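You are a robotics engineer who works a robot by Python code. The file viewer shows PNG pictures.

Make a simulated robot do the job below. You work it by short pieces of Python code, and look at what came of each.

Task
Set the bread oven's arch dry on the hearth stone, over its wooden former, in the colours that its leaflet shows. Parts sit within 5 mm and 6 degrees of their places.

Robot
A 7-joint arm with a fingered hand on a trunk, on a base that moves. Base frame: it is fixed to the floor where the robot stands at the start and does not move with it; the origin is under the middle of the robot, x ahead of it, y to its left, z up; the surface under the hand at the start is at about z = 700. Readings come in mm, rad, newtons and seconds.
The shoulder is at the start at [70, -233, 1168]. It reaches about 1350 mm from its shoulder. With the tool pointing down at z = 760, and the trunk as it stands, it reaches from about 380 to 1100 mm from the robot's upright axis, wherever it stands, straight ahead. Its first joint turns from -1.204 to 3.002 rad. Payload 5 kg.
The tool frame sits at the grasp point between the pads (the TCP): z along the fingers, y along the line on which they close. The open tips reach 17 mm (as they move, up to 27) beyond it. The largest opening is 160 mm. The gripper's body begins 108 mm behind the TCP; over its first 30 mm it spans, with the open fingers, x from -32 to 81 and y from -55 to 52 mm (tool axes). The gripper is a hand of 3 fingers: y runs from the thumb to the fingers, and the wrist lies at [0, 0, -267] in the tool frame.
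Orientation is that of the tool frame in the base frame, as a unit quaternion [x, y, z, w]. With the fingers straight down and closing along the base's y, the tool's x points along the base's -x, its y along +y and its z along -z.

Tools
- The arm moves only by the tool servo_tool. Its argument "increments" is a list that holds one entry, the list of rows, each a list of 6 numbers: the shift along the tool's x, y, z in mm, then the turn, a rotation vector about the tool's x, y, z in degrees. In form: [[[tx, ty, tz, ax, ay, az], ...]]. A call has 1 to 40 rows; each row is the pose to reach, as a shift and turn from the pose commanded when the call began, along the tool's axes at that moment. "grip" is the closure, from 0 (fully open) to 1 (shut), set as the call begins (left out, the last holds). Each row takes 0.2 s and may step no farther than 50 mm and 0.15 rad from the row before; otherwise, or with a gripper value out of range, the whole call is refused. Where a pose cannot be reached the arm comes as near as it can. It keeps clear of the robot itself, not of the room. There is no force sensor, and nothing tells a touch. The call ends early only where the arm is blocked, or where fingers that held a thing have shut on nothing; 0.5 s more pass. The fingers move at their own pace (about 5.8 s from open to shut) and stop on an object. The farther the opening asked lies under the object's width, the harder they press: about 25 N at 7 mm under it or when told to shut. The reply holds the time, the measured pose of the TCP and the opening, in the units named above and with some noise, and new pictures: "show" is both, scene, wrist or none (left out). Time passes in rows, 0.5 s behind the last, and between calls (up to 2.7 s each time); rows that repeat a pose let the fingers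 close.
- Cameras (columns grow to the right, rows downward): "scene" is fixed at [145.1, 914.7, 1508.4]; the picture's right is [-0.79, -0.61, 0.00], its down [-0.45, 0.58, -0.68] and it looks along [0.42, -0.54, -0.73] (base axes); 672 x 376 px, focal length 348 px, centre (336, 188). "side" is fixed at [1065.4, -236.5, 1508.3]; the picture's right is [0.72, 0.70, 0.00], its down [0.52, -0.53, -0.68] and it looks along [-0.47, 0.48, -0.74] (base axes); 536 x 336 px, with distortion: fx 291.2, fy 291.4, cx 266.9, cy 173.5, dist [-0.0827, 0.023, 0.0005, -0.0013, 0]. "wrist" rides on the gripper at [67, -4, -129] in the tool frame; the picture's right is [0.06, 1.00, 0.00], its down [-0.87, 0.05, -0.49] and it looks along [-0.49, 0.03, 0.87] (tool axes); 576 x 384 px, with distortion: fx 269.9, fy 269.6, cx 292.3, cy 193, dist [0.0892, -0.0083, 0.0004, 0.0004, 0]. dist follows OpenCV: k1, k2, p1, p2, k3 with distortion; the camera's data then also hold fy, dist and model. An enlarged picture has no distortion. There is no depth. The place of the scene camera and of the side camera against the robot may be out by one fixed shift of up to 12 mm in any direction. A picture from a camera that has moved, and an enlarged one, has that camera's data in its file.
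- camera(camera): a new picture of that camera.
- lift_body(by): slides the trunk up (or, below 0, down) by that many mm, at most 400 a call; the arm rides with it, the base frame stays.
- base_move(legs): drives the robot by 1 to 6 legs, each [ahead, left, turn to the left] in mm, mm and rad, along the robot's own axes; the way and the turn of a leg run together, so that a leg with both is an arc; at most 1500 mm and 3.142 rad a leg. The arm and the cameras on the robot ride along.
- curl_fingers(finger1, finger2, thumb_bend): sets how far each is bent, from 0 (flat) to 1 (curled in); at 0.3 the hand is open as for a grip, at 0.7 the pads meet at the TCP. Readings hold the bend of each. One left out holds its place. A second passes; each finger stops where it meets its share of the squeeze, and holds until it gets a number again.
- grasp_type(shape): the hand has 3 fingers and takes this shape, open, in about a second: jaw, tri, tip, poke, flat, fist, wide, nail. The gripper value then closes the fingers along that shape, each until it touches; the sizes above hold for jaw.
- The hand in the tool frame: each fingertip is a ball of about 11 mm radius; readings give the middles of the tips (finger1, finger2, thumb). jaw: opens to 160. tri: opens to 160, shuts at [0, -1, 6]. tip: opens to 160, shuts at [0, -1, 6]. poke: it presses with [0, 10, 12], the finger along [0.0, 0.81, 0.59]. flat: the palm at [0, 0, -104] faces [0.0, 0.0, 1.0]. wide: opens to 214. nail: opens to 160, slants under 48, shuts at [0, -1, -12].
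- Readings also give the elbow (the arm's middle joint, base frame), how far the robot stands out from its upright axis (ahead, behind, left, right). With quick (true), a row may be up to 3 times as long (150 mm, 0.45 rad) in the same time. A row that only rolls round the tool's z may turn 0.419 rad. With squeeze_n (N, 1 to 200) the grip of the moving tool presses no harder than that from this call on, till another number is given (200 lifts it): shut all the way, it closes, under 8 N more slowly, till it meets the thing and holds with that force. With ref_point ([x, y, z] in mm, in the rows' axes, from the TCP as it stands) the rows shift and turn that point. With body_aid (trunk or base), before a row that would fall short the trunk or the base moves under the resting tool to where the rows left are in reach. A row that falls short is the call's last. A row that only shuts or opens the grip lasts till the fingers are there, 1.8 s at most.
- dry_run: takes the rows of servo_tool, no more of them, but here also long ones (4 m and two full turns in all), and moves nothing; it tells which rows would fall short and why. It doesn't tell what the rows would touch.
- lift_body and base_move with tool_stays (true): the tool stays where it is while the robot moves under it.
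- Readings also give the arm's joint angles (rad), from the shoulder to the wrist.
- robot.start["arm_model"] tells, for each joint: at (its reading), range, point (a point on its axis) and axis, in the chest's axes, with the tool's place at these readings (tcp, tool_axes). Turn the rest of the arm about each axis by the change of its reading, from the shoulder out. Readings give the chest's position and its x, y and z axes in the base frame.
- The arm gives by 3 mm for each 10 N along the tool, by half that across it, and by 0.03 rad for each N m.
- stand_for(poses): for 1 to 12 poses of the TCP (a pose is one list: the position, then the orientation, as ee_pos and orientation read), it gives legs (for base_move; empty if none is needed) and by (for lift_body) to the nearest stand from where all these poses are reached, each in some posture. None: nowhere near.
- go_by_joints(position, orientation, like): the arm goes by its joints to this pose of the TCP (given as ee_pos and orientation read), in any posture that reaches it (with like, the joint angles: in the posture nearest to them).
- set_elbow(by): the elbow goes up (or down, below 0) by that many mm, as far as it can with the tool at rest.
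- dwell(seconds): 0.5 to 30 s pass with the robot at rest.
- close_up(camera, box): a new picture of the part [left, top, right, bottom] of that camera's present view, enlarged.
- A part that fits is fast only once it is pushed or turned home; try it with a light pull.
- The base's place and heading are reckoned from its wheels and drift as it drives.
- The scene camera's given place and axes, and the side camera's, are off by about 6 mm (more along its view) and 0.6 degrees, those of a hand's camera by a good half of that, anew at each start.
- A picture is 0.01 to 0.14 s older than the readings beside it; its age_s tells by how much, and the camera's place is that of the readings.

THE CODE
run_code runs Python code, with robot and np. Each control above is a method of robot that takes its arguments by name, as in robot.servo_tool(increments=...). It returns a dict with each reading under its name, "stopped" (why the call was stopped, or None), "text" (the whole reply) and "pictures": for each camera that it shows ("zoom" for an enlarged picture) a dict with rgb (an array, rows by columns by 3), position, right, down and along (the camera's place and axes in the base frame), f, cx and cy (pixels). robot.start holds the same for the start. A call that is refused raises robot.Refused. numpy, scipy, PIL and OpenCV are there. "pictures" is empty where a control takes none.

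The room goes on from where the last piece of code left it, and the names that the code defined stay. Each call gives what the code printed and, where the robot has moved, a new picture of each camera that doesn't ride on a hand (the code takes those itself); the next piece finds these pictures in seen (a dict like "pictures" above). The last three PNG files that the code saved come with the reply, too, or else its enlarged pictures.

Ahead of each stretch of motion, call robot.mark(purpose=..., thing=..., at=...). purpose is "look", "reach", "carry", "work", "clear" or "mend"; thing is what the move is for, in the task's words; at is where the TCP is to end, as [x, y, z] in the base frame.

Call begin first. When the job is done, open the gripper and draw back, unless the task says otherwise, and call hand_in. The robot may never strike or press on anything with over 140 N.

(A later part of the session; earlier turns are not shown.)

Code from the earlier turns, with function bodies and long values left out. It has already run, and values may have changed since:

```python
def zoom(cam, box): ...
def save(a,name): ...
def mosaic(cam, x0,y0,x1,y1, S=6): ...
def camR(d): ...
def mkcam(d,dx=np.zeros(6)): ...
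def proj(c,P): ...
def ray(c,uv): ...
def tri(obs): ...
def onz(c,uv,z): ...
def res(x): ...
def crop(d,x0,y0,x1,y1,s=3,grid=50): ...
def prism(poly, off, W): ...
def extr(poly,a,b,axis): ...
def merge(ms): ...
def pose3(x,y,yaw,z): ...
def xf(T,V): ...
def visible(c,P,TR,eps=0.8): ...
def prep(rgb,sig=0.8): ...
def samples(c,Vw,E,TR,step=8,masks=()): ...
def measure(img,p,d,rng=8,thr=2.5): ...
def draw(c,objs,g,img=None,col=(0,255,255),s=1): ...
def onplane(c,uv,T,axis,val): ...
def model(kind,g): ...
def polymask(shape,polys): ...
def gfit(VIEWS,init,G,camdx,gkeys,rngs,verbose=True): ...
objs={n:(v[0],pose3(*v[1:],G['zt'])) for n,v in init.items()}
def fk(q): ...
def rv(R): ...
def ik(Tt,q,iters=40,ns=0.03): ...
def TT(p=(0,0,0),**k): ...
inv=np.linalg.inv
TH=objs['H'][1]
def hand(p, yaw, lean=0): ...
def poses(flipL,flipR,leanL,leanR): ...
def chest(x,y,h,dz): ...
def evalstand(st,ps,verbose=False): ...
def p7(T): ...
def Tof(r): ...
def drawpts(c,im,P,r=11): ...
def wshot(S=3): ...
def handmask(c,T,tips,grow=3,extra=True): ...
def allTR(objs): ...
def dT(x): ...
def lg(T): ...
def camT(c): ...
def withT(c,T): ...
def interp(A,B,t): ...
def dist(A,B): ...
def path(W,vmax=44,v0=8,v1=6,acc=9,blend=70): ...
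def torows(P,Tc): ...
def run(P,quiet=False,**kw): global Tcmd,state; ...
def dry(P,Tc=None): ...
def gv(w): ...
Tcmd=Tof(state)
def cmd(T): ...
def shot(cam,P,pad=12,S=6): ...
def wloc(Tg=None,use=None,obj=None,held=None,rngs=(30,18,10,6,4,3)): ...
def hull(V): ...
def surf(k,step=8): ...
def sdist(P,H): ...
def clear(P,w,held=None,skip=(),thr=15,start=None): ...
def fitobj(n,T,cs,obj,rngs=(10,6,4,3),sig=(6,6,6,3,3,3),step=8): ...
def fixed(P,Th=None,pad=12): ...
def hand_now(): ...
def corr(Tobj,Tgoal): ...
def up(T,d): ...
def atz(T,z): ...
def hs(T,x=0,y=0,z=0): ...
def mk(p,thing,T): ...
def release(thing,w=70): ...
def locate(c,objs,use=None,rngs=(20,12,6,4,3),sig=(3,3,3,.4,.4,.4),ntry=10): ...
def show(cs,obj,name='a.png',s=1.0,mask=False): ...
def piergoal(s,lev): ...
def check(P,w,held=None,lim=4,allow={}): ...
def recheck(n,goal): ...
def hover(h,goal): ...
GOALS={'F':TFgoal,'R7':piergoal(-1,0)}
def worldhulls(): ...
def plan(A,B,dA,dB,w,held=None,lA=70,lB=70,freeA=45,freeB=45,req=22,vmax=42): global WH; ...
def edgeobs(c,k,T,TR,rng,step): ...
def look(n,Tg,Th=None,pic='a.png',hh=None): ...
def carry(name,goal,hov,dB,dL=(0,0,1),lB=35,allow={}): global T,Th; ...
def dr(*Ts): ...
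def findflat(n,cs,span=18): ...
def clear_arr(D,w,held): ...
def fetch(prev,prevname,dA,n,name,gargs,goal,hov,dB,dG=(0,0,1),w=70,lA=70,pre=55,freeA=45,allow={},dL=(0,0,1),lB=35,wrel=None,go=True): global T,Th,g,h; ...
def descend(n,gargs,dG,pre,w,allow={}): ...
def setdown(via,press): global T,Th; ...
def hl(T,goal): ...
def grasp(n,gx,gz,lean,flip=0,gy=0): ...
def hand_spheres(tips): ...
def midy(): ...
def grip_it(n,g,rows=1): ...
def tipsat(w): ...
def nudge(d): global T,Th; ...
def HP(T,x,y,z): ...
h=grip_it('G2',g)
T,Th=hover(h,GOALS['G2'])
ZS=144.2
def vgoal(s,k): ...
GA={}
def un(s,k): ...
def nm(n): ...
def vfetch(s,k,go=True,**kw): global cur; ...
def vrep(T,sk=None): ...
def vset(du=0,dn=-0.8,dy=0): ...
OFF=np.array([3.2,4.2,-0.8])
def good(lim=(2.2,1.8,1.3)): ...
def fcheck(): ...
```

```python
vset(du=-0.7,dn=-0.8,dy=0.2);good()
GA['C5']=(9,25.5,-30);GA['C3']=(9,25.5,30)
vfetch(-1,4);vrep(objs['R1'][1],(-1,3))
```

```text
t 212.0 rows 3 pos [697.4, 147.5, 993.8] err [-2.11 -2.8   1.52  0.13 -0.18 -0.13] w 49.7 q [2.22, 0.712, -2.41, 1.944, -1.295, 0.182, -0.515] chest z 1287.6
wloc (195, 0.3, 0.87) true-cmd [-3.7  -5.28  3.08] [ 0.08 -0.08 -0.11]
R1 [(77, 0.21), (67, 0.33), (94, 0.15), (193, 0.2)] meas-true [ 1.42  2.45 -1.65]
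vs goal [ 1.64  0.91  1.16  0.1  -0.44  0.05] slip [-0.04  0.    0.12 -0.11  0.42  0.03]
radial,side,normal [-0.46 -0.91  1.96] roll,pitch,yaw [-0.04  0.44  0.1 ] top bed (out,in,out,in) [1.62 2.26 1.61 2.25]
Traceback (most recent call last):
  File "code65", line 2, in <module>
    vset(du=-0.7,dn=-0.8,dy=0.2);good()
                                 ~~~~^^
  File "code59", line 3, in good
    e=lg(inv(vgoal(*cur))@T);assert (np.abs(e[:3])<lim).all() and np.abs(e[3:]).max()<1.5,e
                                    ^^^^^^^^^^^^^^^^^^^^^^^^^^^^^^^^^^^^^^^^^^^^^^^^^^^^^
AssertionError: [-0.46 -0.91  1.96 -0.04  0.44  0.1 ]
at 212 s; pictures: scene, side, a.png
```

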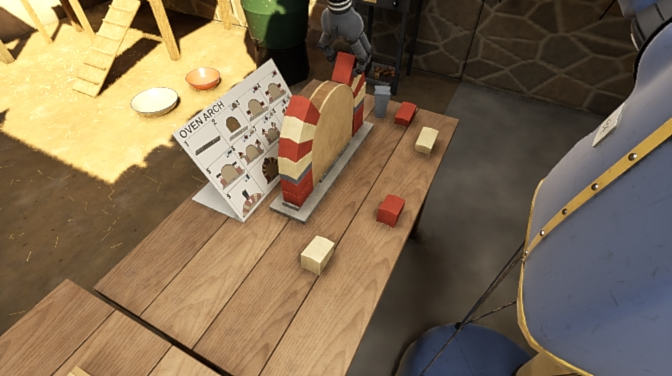

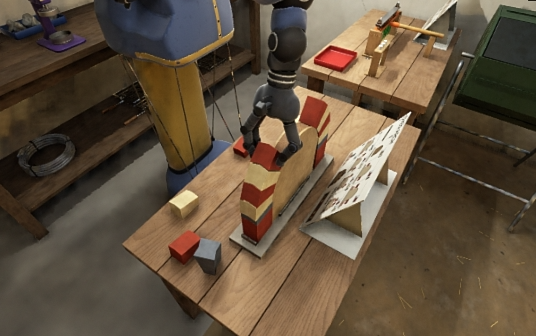

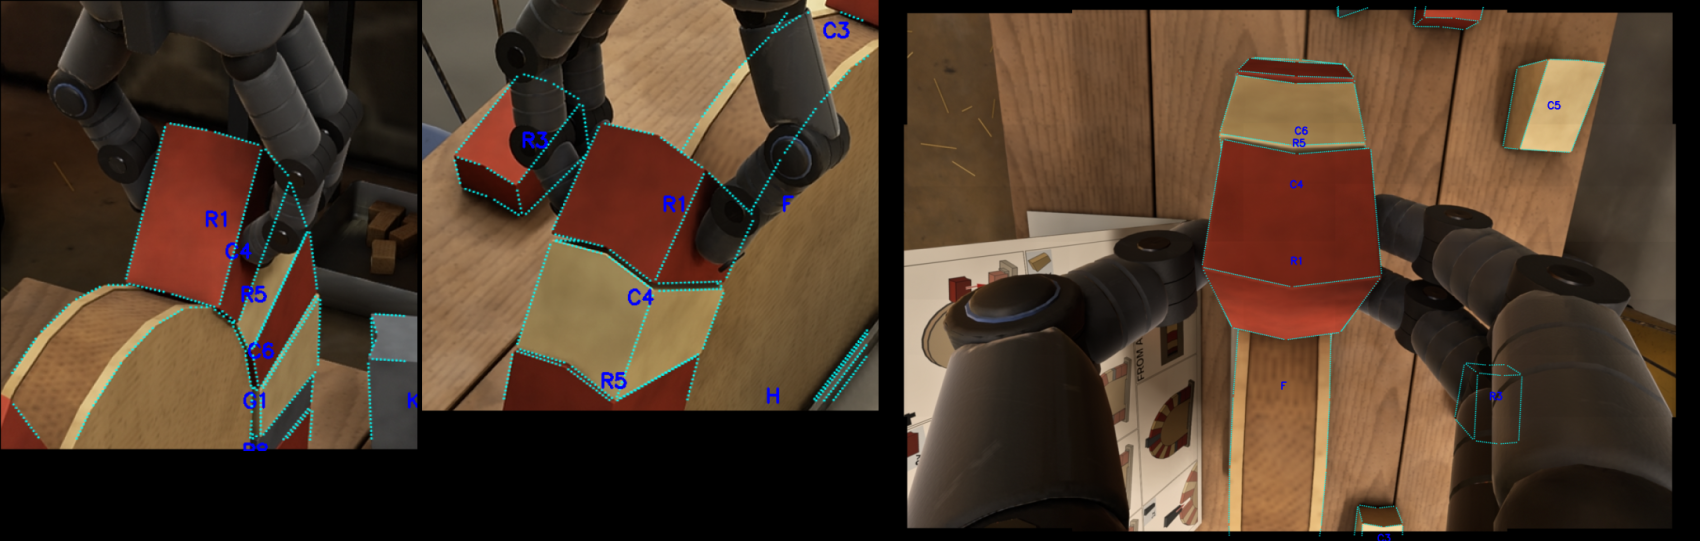

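```python
def vnudge(extra=0.5):
    global T,Th
    n=h[0];hh=inv(Th)@T;u,nv=un(*cur);e=lg(inv(vgoal(*cur))@T);ey=hl(T,GOALS[n])[1]
    d=-(e[2]+0.3+extra)*nv+(0.3-e[0])*u-np.array([0,ey*0.8,0])
    run([hs(Tcmd,*(d/2+0.4*u)),hs(Tcmd,*d)])
    T,Th=look(n,hand_now()@hh);vrep(T)
vnudge();good()
GA['C5']=(9,25.5,-30);GA['C3']=(9,25.5,30)
vfetch(-1,4);vrep(objs['R1'][1],(-1,3))
```

```text
t 212.6 rows 2 pos [698.2, 147.1, 992.4] err [-2.47 -0.98  1.68  0.13 -0.18 -0.13] w 49.7 q [2.218, 0.714, -2.412, 1.939, -1.293, 0.182, -0.52] chest z 1287.5
wloc (193, 0.32, 0.86) true-cmd [-3.83 -4.19  3.7 ] [ 0.12 -0.07 -0.08]
R1 [(76, 0.18), (63, 0.55), (95, 0.17), (188, 0.25)] meas-true [ 1.09  3.37 -1.54]
radial,side,normal [-0.2  -0.13 -0.05] roll,pitch,yaw [0.   0.41 0.21] top bed (out,in,out,in) [-0.4   0.2  -0.35  0.25]
plan [  10.   10. -140.   50.   20.    0.] 554
18 {('hand', 'C4'): (10.4, 0), ('hand', 'R1'): (5.8, 2), ('hand', 'C5'): (14.5, 17)} every row is in reach
descent {('hand', 'C5'): (8.0, 0), ('hand', 'table'): (6.9, 0)} ok
t 213.8 rows 1 pos [699.3, 146.7, 990.5] err [-1.37 -1.38 -0.22  0.13 -0.2  -0.29] w 70.2 q [2.217, 0.714, -2.412, 1.939, -1.293, 0.178, -0.52] chest z 1287.5
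t 217.8 rows 18 pos [466.9, -25.5, 787.0] err [-1.81 -1.56  1.46  0.1   0.23 -0.17] w 70.4 q [2.051, 1.672, -2.409, 1.998, -1.096, 0.304, -1.237] chest z 1287.7
recheck R1 [(88, 0.08), (78, 0.34)] vs goal [ 0.38  0.36 -0.5   0.31 -0.11  0.15] moved [ 0.59  0.49 -0.45  0.3  -0.51 -0.06]
wloc (242, 0.36, 0.82) true-cmd [-4.8  -5.23  0.97] [-0.01  0.3  -0.07]
target [(177, 0.13)] [-0.09 -0.05 -0.01 -0.01  0.07  0.11]
t 219.1 rows 5 pos [468.4, -24.8, 732.6] err [-1.91 -1.89  2.23 -0.06  0.26 -0.33] w 70.4 q [1.869, 1.593, -2.402, 1.946, -0.915, 0.3, -1.248] chest z 1288.4
wloc (199, 0.54, 0.77) true-cmd [-4.03 -5.47  0.63] [-0.01  0.36 -0.12]
hand vs plan [ 0.5  -0.71  0.11 -0.25 -0.06  0.28] meas-true [2.12 3.58 1.6 ]
t 220.7 rows 1 pos [468.6, -24.7, 732.5] err [-1.71 -1.79  2.13  0.03  0.18 -0.35] w 49.6 q [1.869, 1.593, -2.402, 1.946, -0.913, 0.3, -1.248] chest z 1288.3
in hand [(137, 0.09)] [-0.09  0.06 -0.16 -0.14  0.12  0.11] mid -0.3000000000000007 0.48764850153639827
plan [ 10.  40.  30.   0. 140.  20.] 601
19 {('hand', 'table'): (11.7, 0), ('held', 'table'): (4.5, 0), ('held', 'F'): (5.8, 18), ('held', 'R1'): (8.8, 18)} every row is in reach
t 225.1 rows 19 pos [691.8, 188.4, 1031.1] err [-2.75 -2.06  0.96  0.07  0.19  0.09] w 49.4 q [2.283, 0.485, -2.489, 1.957, -1.309, 0.244, -0.386] chest z 1289.0
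wloc (162, 0.53, 0.69) true-cmd [-4.08 -6.16  2.06] [0.13 0.6  0.46]
C5 [(75, 0.21), (92, 0.2), (89, 0.24), (166, 0.32)] meas-true [ 0.98  3.85 -1.26]
vs goal [ 7.38 -0.96  7.56 -0.13 -0.62  0.39] slip [ 0.38  0.01  0.02 -0.03 -0.74  0.  ]
radial,side,normal [ 7.38 -0.96  7.56] roll,pitch,yaw [-0.13 -0.62  0.39] top bed (out,in,out,in) [6.03 5.18 6.   5.15]
radial,side,normal [ 0.26  0.26 -0.41] roll,pitch,yaw [ 0.25 -0.    0.16] top bed (out,in,out,in) [-0.64 -0.62 -0.38 -0.36]
at 225 s; pictures: scene, side, a.png
```

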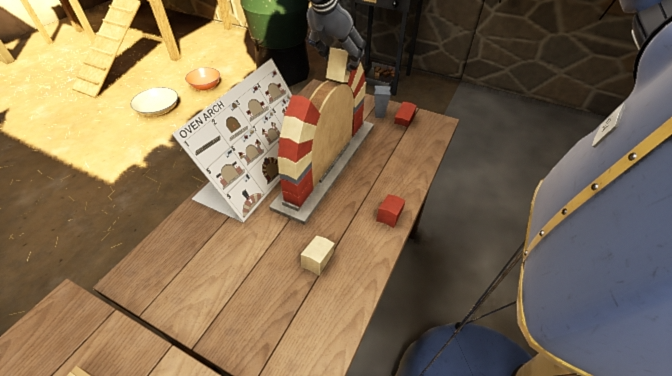

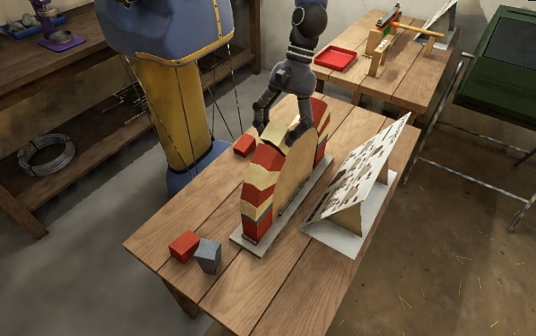

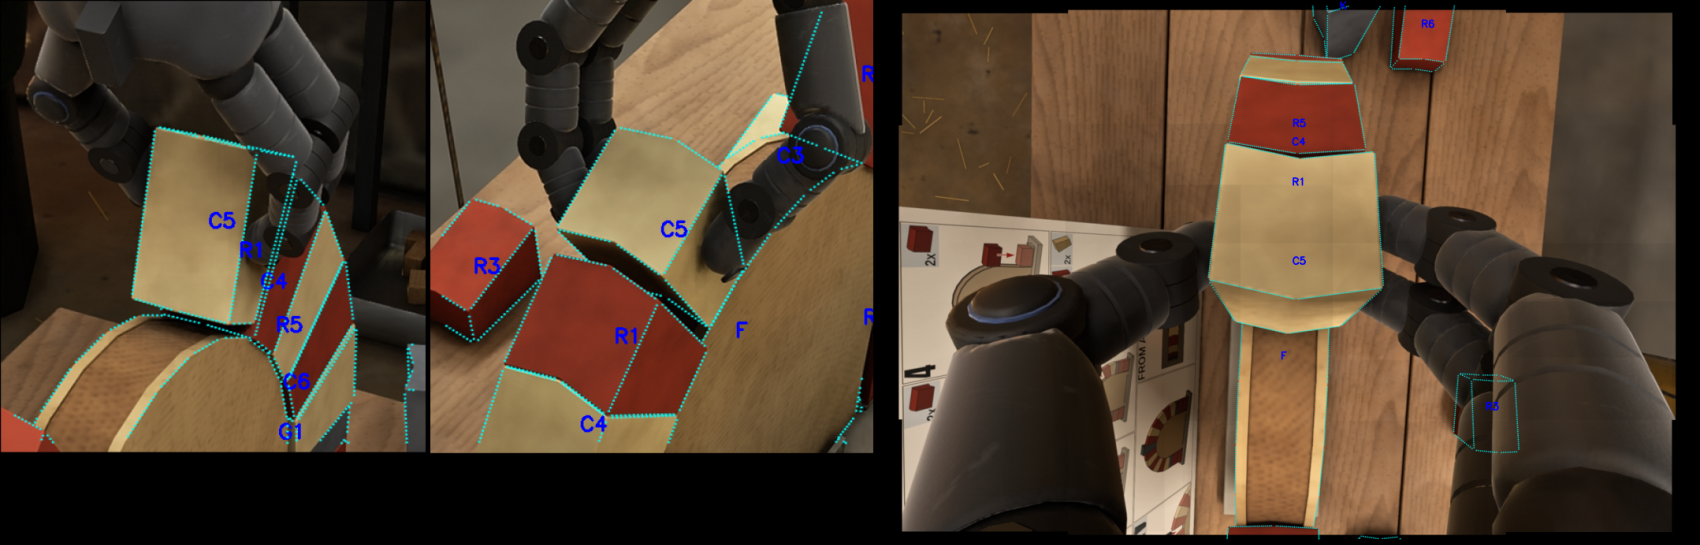

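```python
def vset(du=0,dn=-0.8,dy=0):
    u,nv=un(*cur);y=np.array([0,dy,0]);setdown([(du+3)*u+(dn+0.8)*nv+y],du*u+dn*nv+y);vrep(T)
vset(du=-0.2,dn=-1.8,dy=0)
```

```text
t 226.0 rows 3 pos [694.3, 185.3, 1021.6] err [-1.74 -1.7   2.79  0.02 -0.09  0.1 ] w 49.3 q [2.271, 0.499, -2.491, 1.958, -1.295, 0.222, -0.379] chest z 1289.0
wloc (152, 0.55, 0.68) true-cmd [-3.44 -5.38  4.47] [0.24 0.33 0.6 ]
C5 [(78, 0.17), (75, 0.27), (89, 0.22), (154, 0.36)] meas-true [ 1.21  3.5  -1.34]
vs goal [-0.75 -1.03  0.72 -0.27  0.07 -0.16] slip [-0.09 -0.06  0.05 -0.16  0.    0.05]
radial,side,normal [ 1.02  1.03 -0.2 ] roll,pitch,yaw [ 0.02 -0.07 -0.31] top bed (out,in,out,in) [-0.4  -0.48 -0.45 -0.54]
at 226 s; pictures: scene, side, a.png
```

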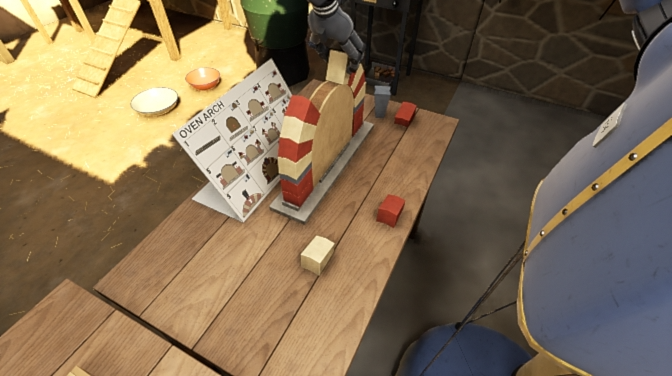

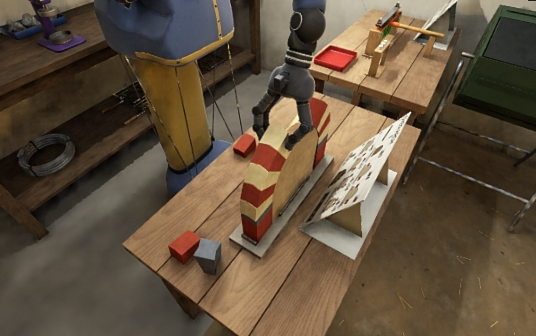

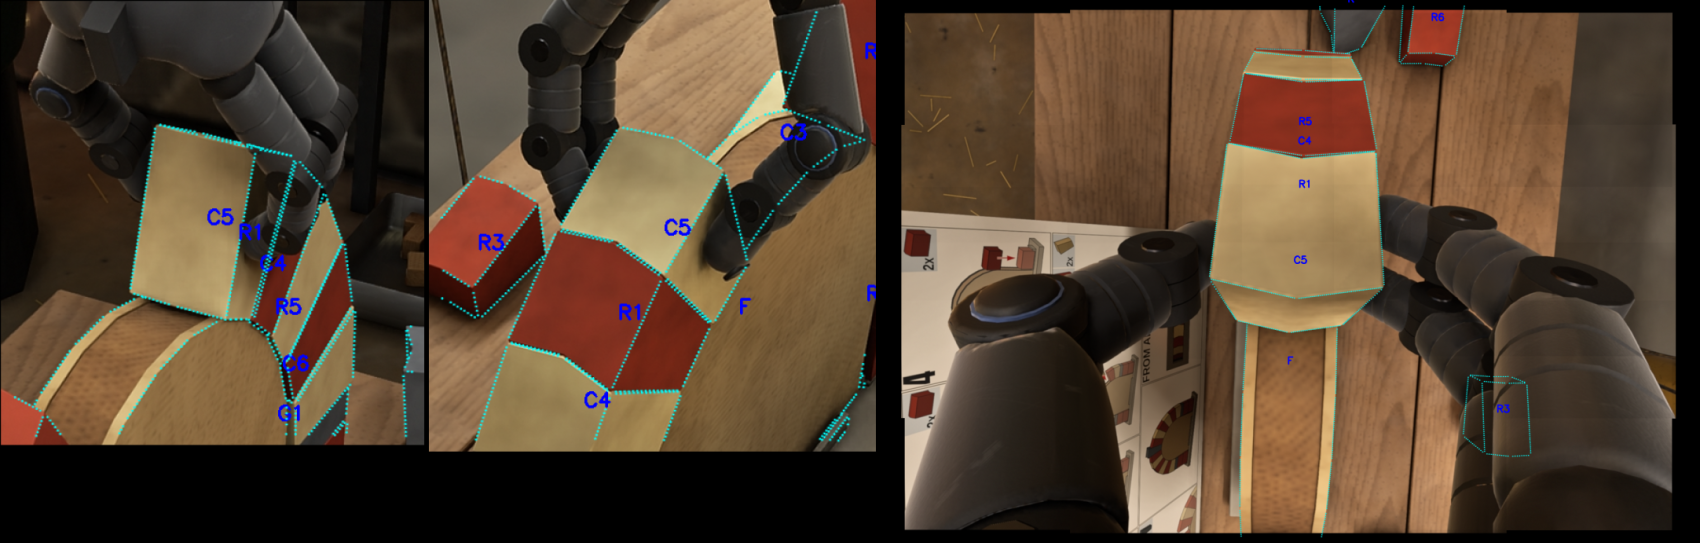

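```python
good();vfetch(1,4,dA=[-.1,0,1],lA=75,pre=58);vrep(objs['C5'][1],(-1,4))
```

```text
plan [ 40.  40.   0.   0. 150.   0.] 856
23 {('hand', 'C5'): (7.2, 2), ('hand', 'R1'): (11.2, 0)} every row is in reach
descent {('hand', 'C3'): (8.0, 0), ('hand', 'table'): (6.9, 0)} ok
t 227.1 rows 1 pos [693.1, 184.8, 1019.9] err [-2.94 -2.2   1.09 -0.05 -0.18  0.11] w 69.6 q [2.271, 0.501, -2.491, 1.96, -1.293, 0.218, -0.379] chest z 1289.0
t 232.1 rows 23 pos [469.2, 578.1, 790.1] err [-3.16 -0.94  1.56  0.19  0.18 -0.09] w 69.9 q [1.841, -0.25, -2.279, 1.789, -1.26, 0.297, 0.319] chest z 1287.3
recheck C5 [(97, 0.23), (80, 0.23)] vs goal [ 0.66  0.76 -0.47 -0.32 -0.26  0.09] moved [-0.36 -0.27 -0.27 -0.34 -0.18  0.4 ]
wloc (156, 0.28, 0.85) true-cmd [-5.14 -2.83  1.74] [ 0.16  0.18 -0.13]
target [(150, 0.1)] [-0.   -0.01 -0.01  0.   -0.01 -0.04]
t 234.1 rows 5 pos [472.8, 576.2, 730.7] err [-1.5  -1.48  1.1   0.28  0.07 -0.22] w 69.9 q [1.751, -0.269, -2.339, 1.721, -1.237, 0.239, 0.307] chest z 1287.3
wloc (93, 0.17, 0.95) true-cmd [-3.94 -2.58  0.57] [ 0.22  0.07 -0.08]
hand vs plan [-0.61 -1.23  1.   -0.06 -0.23  0.05] meas-true [2.44 1.1  0.53]
t 235.8 rows 1 pos [472.6, 576.0, 730.4] err [-1.7  -1.68  0.8   0.28  0.07 -0.22] w 49.1 q [1.751, -0.269, -2.339, 1.721, -1.237, 0.239, 0.307] chest z 1287.3
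in hand [(132, 0.07)] [ 0.53 -1.12  0.54 -0.25 -0.16 -0.16] mid 0.1750000000000007 0.0764067186991042
plan [ 20.  40.   0.   0. 200.  10.] 652
20 {('hand', 'table'): (10.9, 0), ('held', 'table'): (5.4, 0), ('held', 'F'): (5.9, 19), ('held', 'R2'): (8.7, 19)} every row is in reach
t 240.8 rows 20 pos [664.4, 347.2, 1030.8] err [ 0.33 -3.01  2.24  0.23  0.25 -0.23] w 49.2 q [2.11, 0.883, -2.171, 1.972, -0.871, 0.449, -0.405] chest z 1288.0
wloc (38, 0.17, 0.93) true-cmd [-0.75 -6.23  2.67] [ 0.24  0.4  -0.19]
C3 [(86, 0.28), (84, 0.32), (87, 0.12), (45, 0.22)] meas-true [ 2.26  1.99 -0.26]
vs goal [ 5.72 -1.16  9.45  0.08 -0.    0.03] slip [-0.28 -0.19 -0.29 -0.13  0.35  0.14]
radial,side,normal [ 5.72 -1.16  9.45] roll,pitch,yaw [ 0.08 -0.    0.03] top bed (out,in,out,in) [7.72 7.73 7.8  7.82]
radial,side,normal [ 0.73  0.81 -0.42] roll,pitch,yaw [-0.25 -0.22  0.01] top bed (out,in,out,in) [-0.34 -0.63 -0.56 -0.85]
at 241 s; pictures: scene, side, a.png
```

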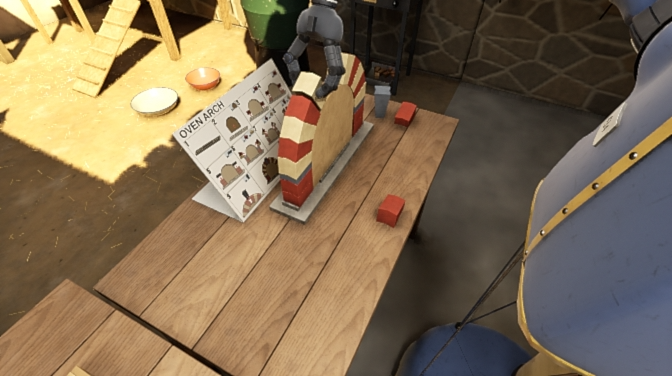

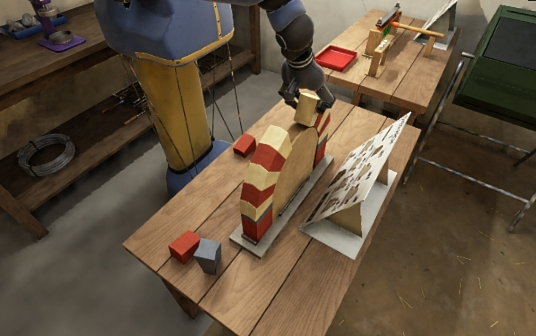

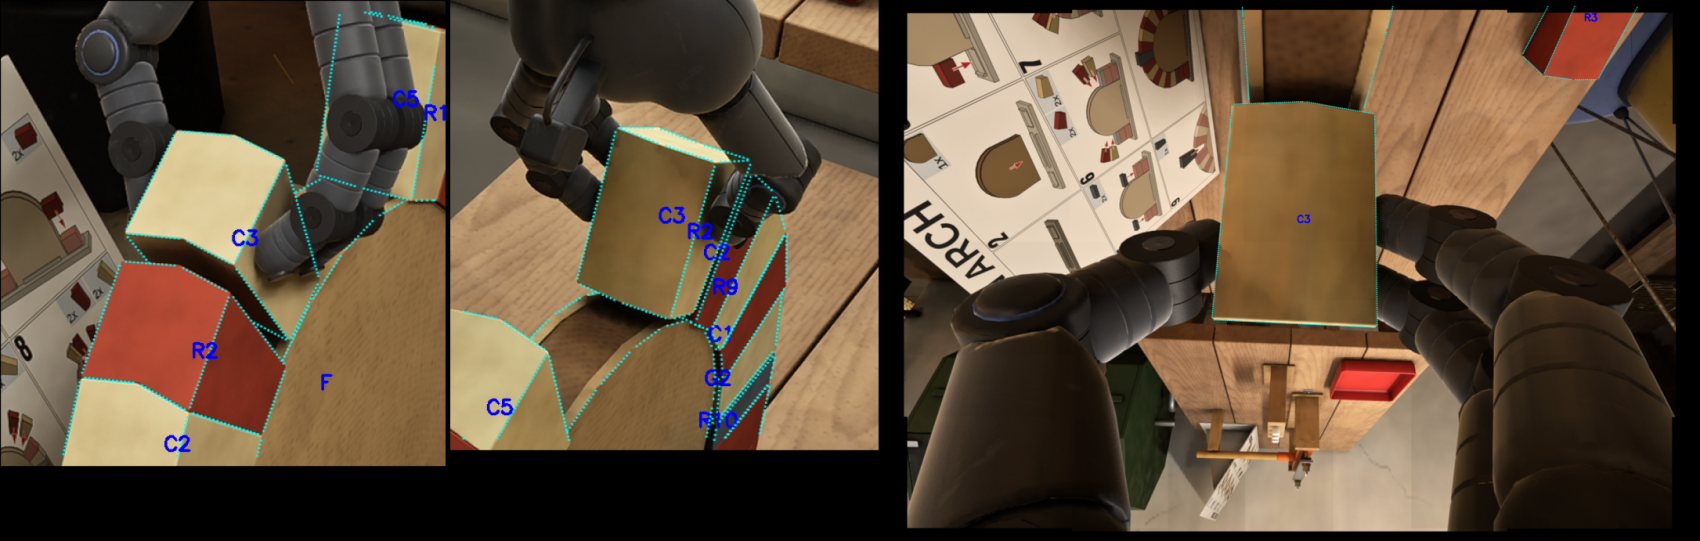

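```python
vset(du=-0.2,dn=-1.2,dy=0);good()
GA['R3']=(10,25.5,36)
vfetch(1,5,dA=[.1,0,1],lA=75,pre=58);vrep(objs['C3'][1],(1,4))
```

```text
t 241.9 rows 3 pos [660.7, 351.4, 1019.9] err [-1.2  -3.89  2.27 -0.03  0.31 -0.05] w 49.2 q [2.105, 0.874, -2.183, 1.979, -0.852, 0.435, -0.394] chest z 1286.9
wloc (57, 0.29, 0.78) true-cmd [-1.79 -5.9   3.74] [ 0.06  0.35 -0.07]
C3 [(77, 0.3), (86, 0.24), (88, 0.12), (51, 0.23)] meas-true [ 1.52  1.6  -1.3 ]
vs goal [0.43 0.86 0.38 0.02 0.   0.11] slip [ 0.11 -0.02  0.16  0.05 -0.08  0.02]
radial,side,normal [ 0.55  0.86 -0.14] roll,pitch,yaw [0.1  0.   0.05] top bed (out,in,out,in) [-0.37 -0.34 -0.27 -0.24]
plan [  0.   0.   0.  30. 150. -20.] 541
17 {('hand', 'C3'): (6.7, 2), ('hand', 'R2'): (9.5, 0)} every row is in reach
descent {('hand', 'R3'): (8.0, 0), ('hand', 'table'): (5.6, 0)} ok
t 243.0 rows 1 pos [659.8, 353.9, 1019.1] err [-2.1  -1.39  1.47  0.04  0.4  -0.04] w 69.5 q [2.103, 0.873, -2.183, 1.979, -0.85, 0.433, -0.394] chest z 1287.0
t 246.8 rows 17 pos [397.4, 336.3, 788.6] err [-2.86 -1.73  0.4  -0.22 -0.02 -0.25] w 69.9 q [1.834, -0.065, -2.419, 2.241, -1.251, 0.068, 0.559] chest z 1286.7
recheck C3 [(85, 0.24), (101, 0.45)] vs goal [ 0.32  0.88 -0.13 -0.29  0.08  0.23] moved [-0.24  0.02  0.01 -0.39  0.08  0.18]
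wloc (87, 0.19, 0.9) true-cmd [-4.1  -4.34  0.64] [-0.13 -0.1  -0.13]
target [(152, 0.09)] [ 0.   -0.01  0.    0.    0.    0.  ]
t 248.3 rows 5 pos [398.7, 336.6, 733.0] err [-2.46 -1.57  2.64 -0.07 -0.01 -0.25] w 69.9 q [1.742, -0.087, -2.477, 2.166, -1.236, 0.003, 0.546] chest z 1288.4
wloc (115, 0.33, 0.89) true-cmd [-4.44 -4.63  2.52] [-0.04  0.01 -0.13]
hand vs plan [ 1.29  0.39 -1.38 -0.09  0.04  0.09] meas-true [1.97 3.07 0.12]
t 249.9 rows 1 pos [398.8, 336.5, 732.5] err [-2.36 -1.67  2.14 -0.07 -0.01 -0.25] w 49.9 q [1.742, -0.086, -2.477, 2.166, -1.234, 0.003, 0.546] chest z 1288.4
in hand [(161, 0.16)] [ 0.45 -0.45  0.64 -0.29  0.03  0.06] mid -0.8249999999999993 -0.8735500660836237
plan [  0.  40. -30.   0. 110.  40.] 566
18 {('hand', 'table'): (10.7, 0), ('held', 'table'): (3.4, 0), ('held', 'F'): (5.8, 17), ('held', 'C3'): (8.5, 17)} every row is in reach
t 253.9 rows 18 pos [670.7, 302.3, 1044.8] err [-1.52 -0.02 -0.06 -0.02  0.19 -0.  ] w 49.8 q [2.084, 1.021, -2.128, 1.939, -0.874, 0.545, -0.518] chest z 1288.3
wloc (0, 9, 0) true-cmd [-2.72 -3.22 -0.06] [-0.02  0.19 -0.  ]
hand camera fit weak
R3 [(78, 0.22), (66, 0.48), (106, 0.12), (12, 0.22)] meas-true [ 1.32  3.54 -2.82]
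vs goal [ 6.58 -0.15  8.22  0.28  0.13 -0.16] slip [-0.04  0.25 -0.11  0.18 -0.61 -0.09]
radial,side,normal [ 6.58 -0.15  8.22] roll,pitch,yaw [ 0.28  0.13 -0.16] top bed (out,in,out,in) [6.15 6.35 6.36 6.56]
radial,side,normal [ 0.36  0.88 -0.13] roll,pitch,yaw [-0.21  0.07  0.19] top bed (out,in,out,in) [-0.24 -0.12 -0.39 -0.28]
at 254 s; pictures: scene, side, a.png
```

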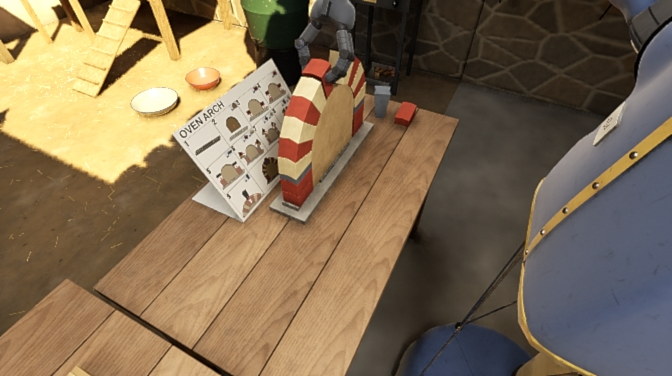

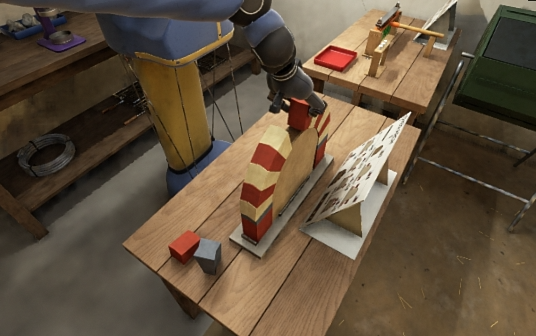

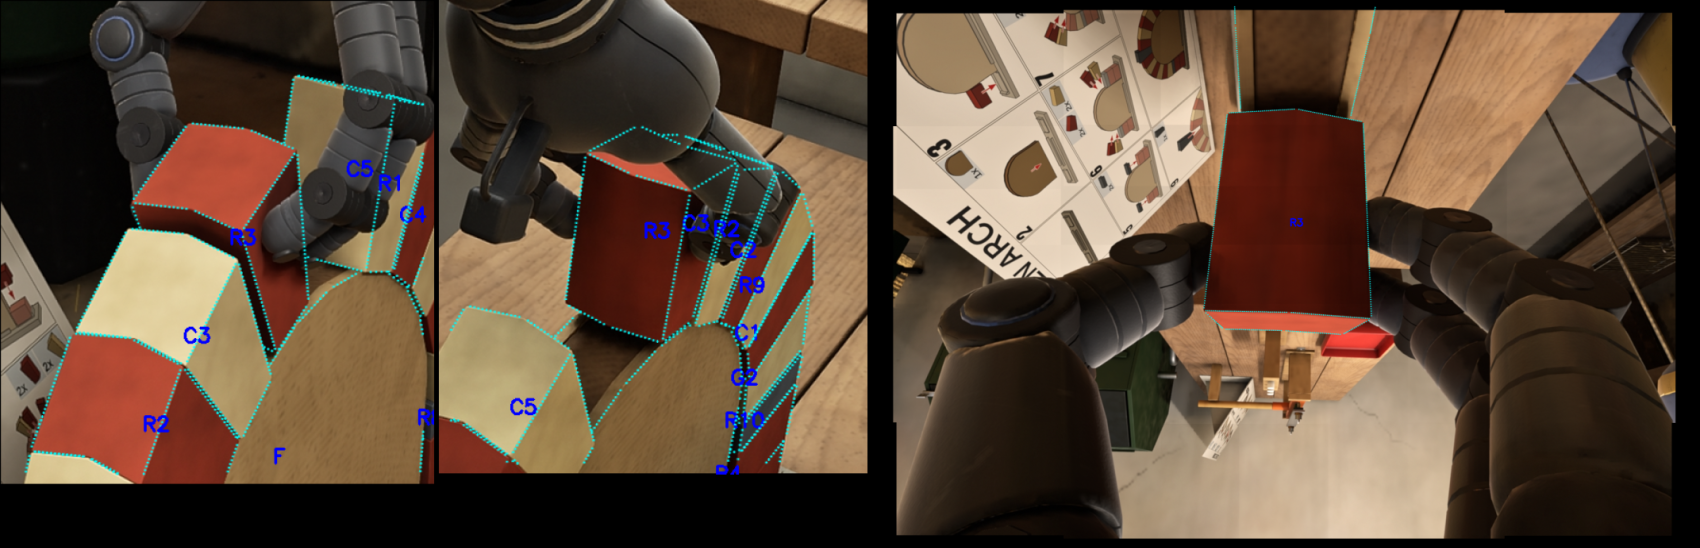

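```python
vset(du=-0.3,dn=-1.6,dy=0.2)
for ga in((13,26,-40),(14,26,-42)):
    g_=grasp('R6',*ga);print(clear([cmd(g_)],68,start=cmd(hs(g_,-48,0,58)),thr=25))
    h_=('R6',inv(g_)@objs['R6'][1]);gp_=vgoal(-1,5)@inv(h_[1]);print(clear([cmd(gp_)],70,h_,start=cmd(hs(gp_,5,0,20)),thr=25),dr(up(TT(-OFF)@Tcmd,80),hs(g_,-48,0,300),hs(g_,-48,0,58),g_,hs(g_,-48,0,200),up(gp_,110),gp_))
GA['R6']=(13,26,-40)
vfetch(-1,5,go=False,dA=[-.1,0,1],lA=75,pre=58,dG=(-.8,0,1),w=68)
```

```text
t 254.7 rows 3 pos [667.9, 306.1, 1036.2] err [-2.56 -2.7   1.31  0.15  0.07 -0.26] w 49.8 q [2.065, 1.023, -2.122, 1.95, -0.855, 0.518, -0.506] chest z 1288.4
wloc (18, 0.28, 0.73) true-cmd [-4.62 -4.71  3.31] [ 0.32 -0.27 -0.08]
R3 [(55, 0.23), (63, 0.28), (104, 0.13), (29, 0.19)] meas-true [ 0.38  1.84 -2.42]
vs goal [ 0.43  0.35  0.26 -0.22 -0.08 -0.1 ] slip [-0.08  0.07  0.15  0.1   0.3  -0.  ]
radial,side,normal [ 0.4   0.35 -0.31] roll,pitch,yaw [-0.17 -0.08  0.17] top bed (out,in,out,in) [-0.32 -0.41 -0.44 -0.53]
{('hand', 'R6'): (7.0, 0), ('hand', 'K'): (8.1, 0), ('hand', 'table'): (5.3, 0)}
{('hand', 'C5'): (9.3, 0), ('hand', 'R3'): (19.4, 0), ('held', 'C5'): (0.9, 0), ('held', 'R3'): (22.5, 0), ('held', 'F'): (-0.2, 0)}  row 2, 3 (row 2: joint 3, 5 at its end (1 is at the shoulder); short by 68.0 mm and 0.017 rad; another posture of the arm reaches the last pose; with body_aid the robot loo
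{('hand', 'R6'): (7.0, 0), ('hand', 'K'): (9.2, 0), ('hand', 'table'): (4.9, 0)}
{('hand', 'C5'): (9.1, 0), ('hand', 'R3'): (20.1, 0), ('held', 'C5'): (0.9, 0), ('held', 'R3'): (22.5, 0), ('held', 'F'): (-0.2, 0)}  row 2, 3 (row 2: joint 3, 5 at its end (1 is at the shoulder); short by 67.0 mm and 0.017 rad; another posture of the arm reaches the last pose; with body_aid the robot loo
plan [ 30.  40.  60. -20. 110.   0.] 795
22 {('hand', 'C3'): (10.8, 0), ('hand', 'R3'): (6.8, 0)} every row is in reach
descent {('hand', 'R6'): (7.0, 0), ('hand', 'table'): (5.3, 0), ('hand', 'K'): (8.1, 0)} ok
at 255 s; pictures: scene, side, a.png
```

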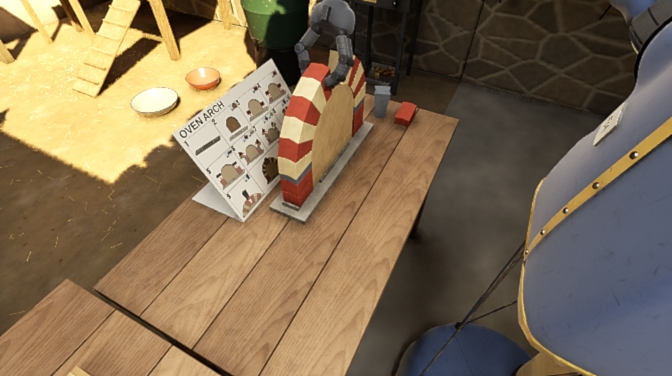

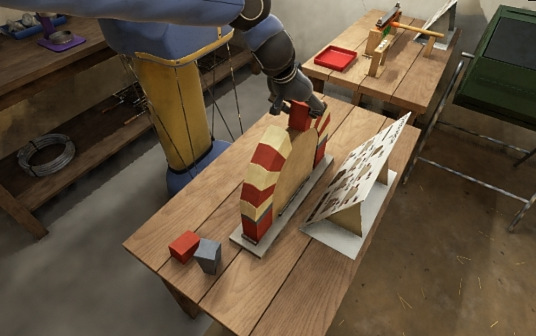

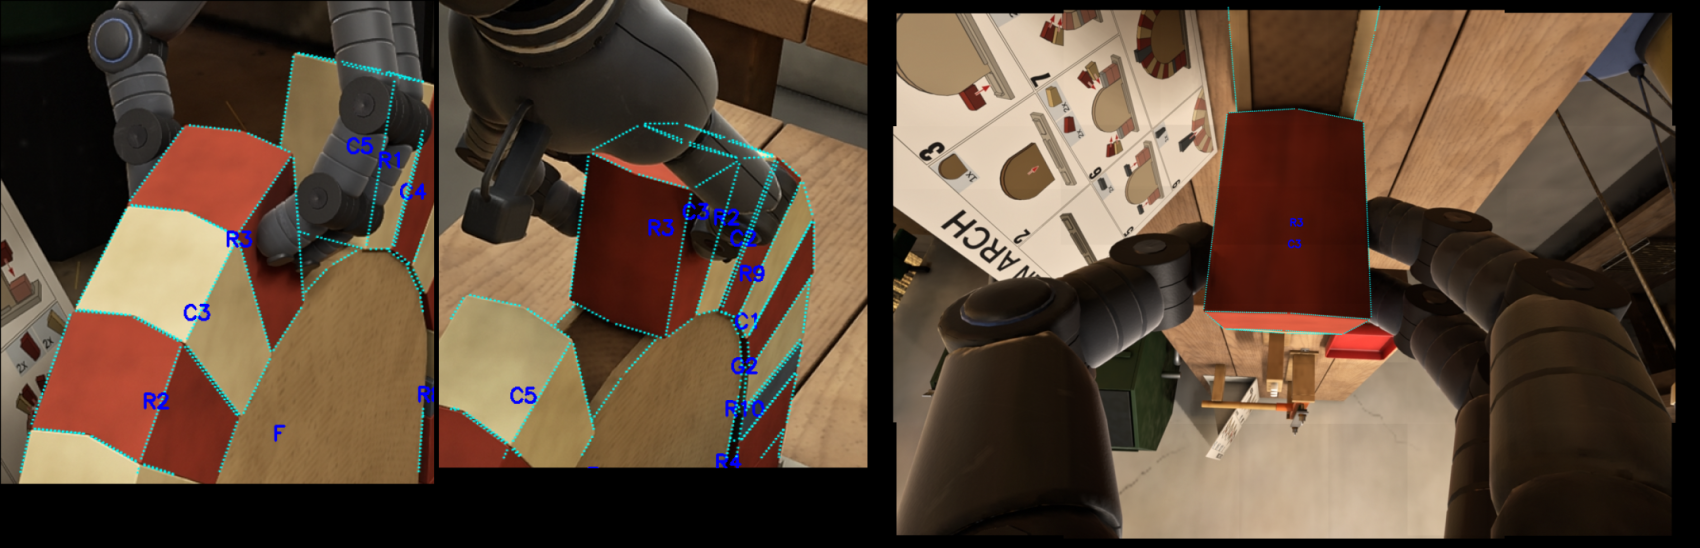

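```python
good();u,nv=un(-1,5);cur=(-1,5)
fetch('R3',nm('R3'),[-.1,0,1],'R6',nm('R6'),GA['R6'],vgoal(-1,5),tuple(6*u+7*nv),(0.04,0,1),dG=(-.8,0,1),w=68,lA=75,pre=58,dL=(-.45,0.15,1),lB=110,wrel=70)
vrep(T);vrep(objs['R3'][1],(1,5))
```

```text
plan [ 30.  40.  60. -20. 110.   0.] 795
22 {('hand', 'C3'): (10.8, 0), ('hand', 'R3'): (6.8, 0)} every row is in reach
descent {('hand', 'R6'): (7.0, 0), ('hand', 'table'): (5.3, 0), ('hand', 'K'): (8.1, 0)} ok
t 255.9 rows 1 pos [668.1, 305.9, 1035.9] err [-2.36 -2.9   1.01  0.09  0.12 -0.15] w 68.8 q [2.063, 1.025, -2.122, 1.95, -0.853, 0.518, -0.508] chest z 1288.9
t 260.8 rows 22 pos [608.7, -165.2, 790.7] err [-3.89 -1.71  2.26 -0.    0.4  -0.03] w 68.9 q [1.819, 1.403, -2.32, 1.379, -1.091, 0.826, -1.581] chest z 1283.5
recheck R3 [(68, 0.41), (104, 0.44)] vs goal [ 0.32  0.31 -0.31 -0.34 -0.22  0.05] moved [-0.08 -0.04  0.   -0.17 -0.15 -0.12]
wloc (355, 0.58, 0.75) true-cmd [-5.37 -5.46  1.46] [-0.03  0.28  0.17]
target [(131, 0.13)] [-0.21  0.03 -0.09  0.    0.01 -0.17]
t 262.4 rows 6 pos [603.0, -119.9, 730.5] err [-3.15 -3.27  0.72 -0.07  0.32 -0.05] w 68.9 q [1.588, 1.386, -2.169, 1.438, -0.934, 0.768, -1.471] chest z 1282.3
wloc (299, 0.62, 0.73) true-cmd [-5.36 -6.64  1.09] [0.03 0.2  0.15]
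hand vs plan [ 1.13  0.22 -0.46 -0.24 -0.07  0.01] meas-true [ 2.21  3.37 -0.37]
t 264.4 rows 1 pos [603.1, -119.6, 730.1] err [-3.05 -2.97  0.32 -0.    0.4  -0.03] w 49.2 q [1.587, 1.386, -2.169, 1.438, -0.932, 0.766, -1.47] chest z 1282.3
in hand [(113, 0.08)] [ 0.74  0.36  0.12  0.56 -0.46 -0.68] mid -0.6750000000000043 -0.7197476205699331
plan [100.  80.  20.   0.  70.  10.] 1104
25 {('hand', 'table'): (9.1, 0), ('hand', 'K'): (10.1, 0), ('held', 'table'): (3.4, 0), ('held', 'C5'): (7.7, 24), ('held', 'F'): (6.6, 24), ('hand', 'C5'): (14.4, 24)} every row is in reach
t 270.9 rows 25 pos [684.6, 231.7, 1048.7] err [-1.32 -1.14 -0.55 -0.07  0.12 -0.19] w 49.1 q [2.306, 0.358, -2.496, 1.937, -1.311, 0.335, -0.335] chest z 1283.4
wloc (216, 0.46, 0.7) true-cmd [-2.52 -6.32  3.06] [ 0.23  0.19 -0.12]
R6 [(59, 0.28), (75, 0.36), (64, 0.32), (203, 0.28)] meas-true [ 1.21  5.2  -3.36]
vs goal [ 7.9  -0.14  5.29 -0.52 -0.31  0.76] slip [-0.64 -0.29 -0.42 -0.35 -0.56  0.68]
radial,side,normal [ 7.9  -0.14  5.29] roll,pitch,yaw [-0.52 -0.31  0.76] top bed (out,in,out,in) [3.6  3.18 3.29 2.87]
radial,side,normal [ 0.33  0.32 -0.31] roll,pitch,yaw [-0.31 -0.19  0.07] top bed (out,in,out,in) [-0.14 -0.39 -0.4  -0.66]
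at 271 s; pictures: scene, side, a.png
```

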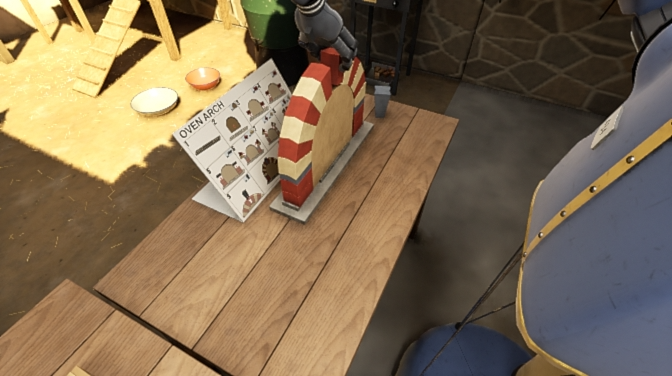

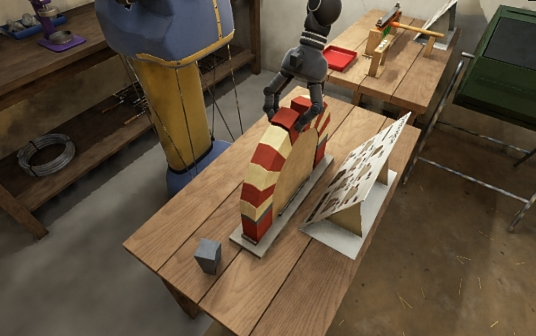

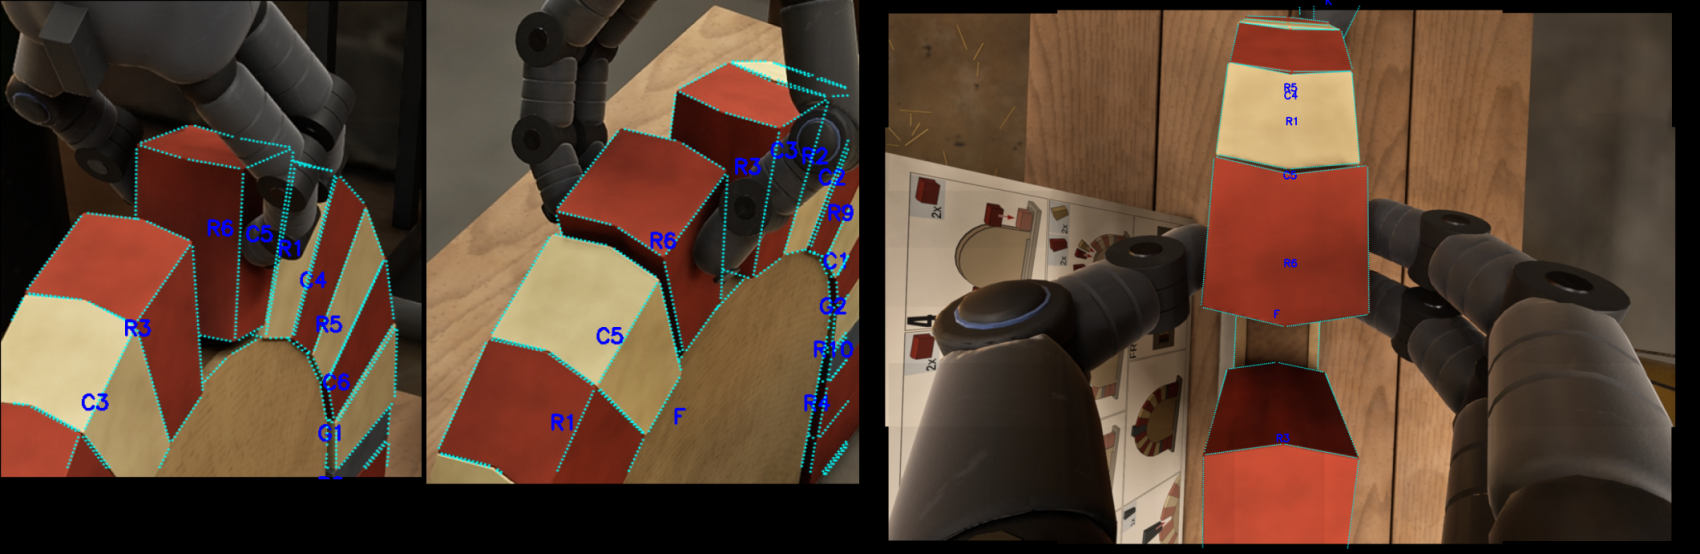

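```python
vset(du=-0.1,dn=-2.2,dy=-0.1)
```

```text
t 271.9 rows 3 pos [684.7, 226.8, 1040.9] err [-1.76 -1.76  1.66 -0.05  0.32 -0.08] w 49.1 q [2.299, 0.372, -2.499, 1.95, -1.299, 0.307, -0.326] chest z 1283.4
wloc (214, 0.57, 0.7) true-cmd [-2.63 -5.31  4.09] [0.15 0.53 0.05]
R6 [(60, 0.31), (57, 0.26), (67, 0.36), (197, 0.29)] meas-true [ 0.9   3.56 -2.33]
vs goal [-1.44 -0.16  0.9   0.19  0.91  0.15] slip [ 0.72  0.05 -0.22  0.02 -0.92 -0.09]
radial,side,normal [ 1.35  0.16 -1.03] roll,pitch,yaw [ 0.07 -0.91  0.23] top bed (out,in,out,in) [-0.71 -1.97 -0.59 -1.85]
at 272 s; pictures: scene, side, a.png
```

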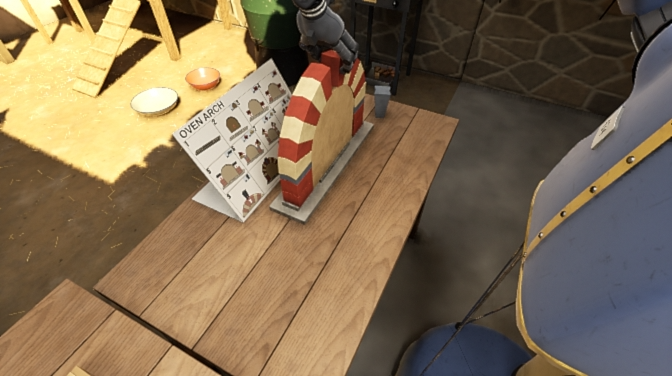

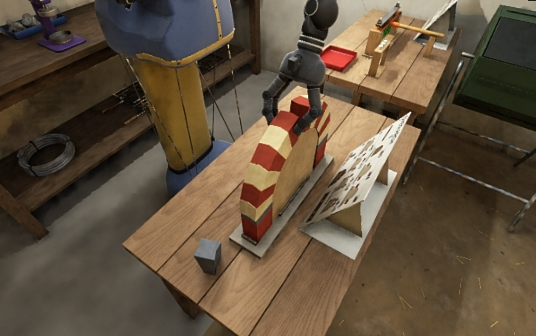

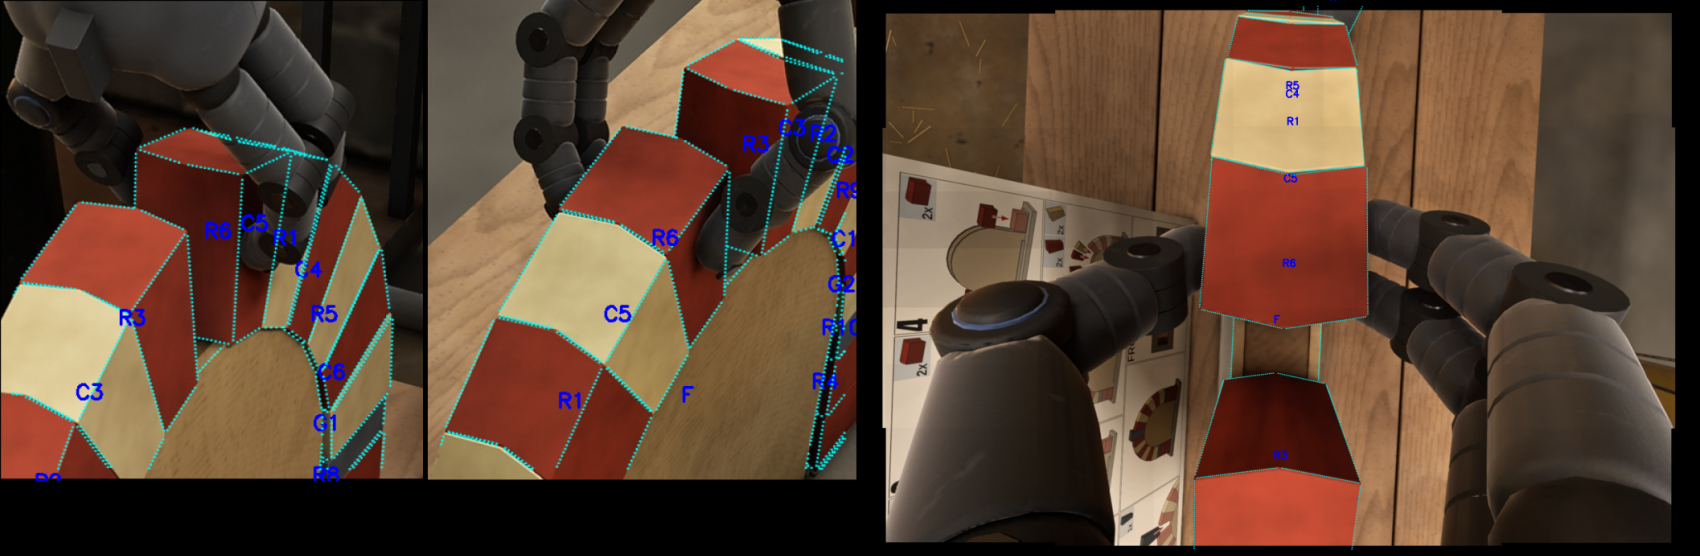

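```python
KG=TH@TT([0,0,ZS+140.4+0.6]);OFF=np.array([3.0,5.0,-1.5])
fetch('R6',nm('R6'),[0.05,0,1],'K',nm('K'),(0,83,0),KG,(0,0,42),(0,0,1),w=70,lA=75,pre=45,lB=70,allow={('held','R6'):2,('held','R3'):-3,('held','R6'):-3})
vrep(objs['R6'][1],(-1,5))
```

```text
plan [  0.   0. -40.   0. 150. -30.] 575
18 {('hand', 'C5'): (9.5, 0), ('hand', 'R6'): (7.7, 2), ('hand', 'K'): (11.7, 17)} every row is in reach
descent {('hand', 'K'): (8.0, 0)} ok
t 273.0 rows 1 pos [685.2, 225.2, 1039.5] err [-1.26 -3.36  0.26  0.02  0.4  -0.09] w 68.9 q [2.297, 0.374, -2.499, 1.95, -1.299, 0.307, -0.326] chest z 1283.4
t 277.2 rows 18 pos [693.2, -79.0, 833.9] err [-3.21 -3.36  0.76 -0.14  0.08  0.03] w 69.2 q [1.911, 1.232, -2.211, 1.721, -1.241, 0.056, 0.105] chest z 1285.1
recheck R6 [(88, 0.27), (73, 0.35)] vs goal [ 0.18  0.22 -0.66  0.85 -0.53 -0.04] moved [-1.16  0.07  0.38  0.78  0.37 -0.28]
wloc (117, 0.39, 0.75) true-cmd [-4.14 -7.71 -0.3 ] [-0.02  0.16  0.07]
target [(152, 0.21)] [ 0.05  0.01 -0.   -0.   -0.01 -0.04]
t 278.4 rows 4 pos [695.8, -75.8, 789.8] err [-1.75 -2.87 -0.14 -0.11 -0.03  0.03] w 69.2 q [1.822, 1.22, -2.178, 1.698, -1.194, 0.031, 0.101] chest z 1279.1
wloc (137, 0.39, 0.72) true-cmd [-3.9  -6.91 -1.25] [-0.19  0.14  0.12]
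hand vs plan [-0.62  0.56  0.95  0.09  0.22 -0.12] meas-true [2.15 4.04 1.11]
t 280.0 rows 1 pos [695.4, -75.8, 789.4] err [-2.15 -2.87 -0.54 -0.14  0.08  0.03] w 48.9 q [1.82, 1.22, -2.18, 1.696, -1.192, 0.031, 0.099] chest z 1279.7
in hand [(142, 0.23)] [ 0.01  0.21 -0.91 -0.15 -0.06 -0.05] mid -0.1750000000000007 -0.2045008721140107
plan [ 20.  70. -40.   0. 120.  10.] 1814
22 {('held', 'table'): (6.5, 0), ('held', 'R3'): (5.6, 21), ('held', 'R6'): (5.5, 21)} every row is in reach
t 284.8 rows 22 pos [678.8, 267.7, 1116.8] err [ 0.23 -3.62  1.5  -0.14  0.2  -0.05] w 48.0 q [2.361, 0.688, -2.285, 1.934, -1.227, 0.485, -0.459] chest z 1280.6
wloc (133, 0.5, 0.78) true-cmd [-1.93 -6.63  3.92] [ 0.03 -0.23  0.09]
K [(116, 0.41), (103, 0.27), (88, 0.19), (116, 0.29)] meas-true [ 1.63  2.77 -2.33]
vs goal [-1.26 -1.27 43.23  0.14  0.07 -0.22] slip [ 0.5  -0.21 -1.1  -0.02  0.01 -0.18]
radial,side,normal [ 0.41  0.21 -0.74] roll,pitch,yaw [ 0.69 -0.61  0.01] top bed (out,in,out,in) [-0.7  -1.54 -0.06 -0.9 ]
at 285 s; pictures: scene, side, a.png
```

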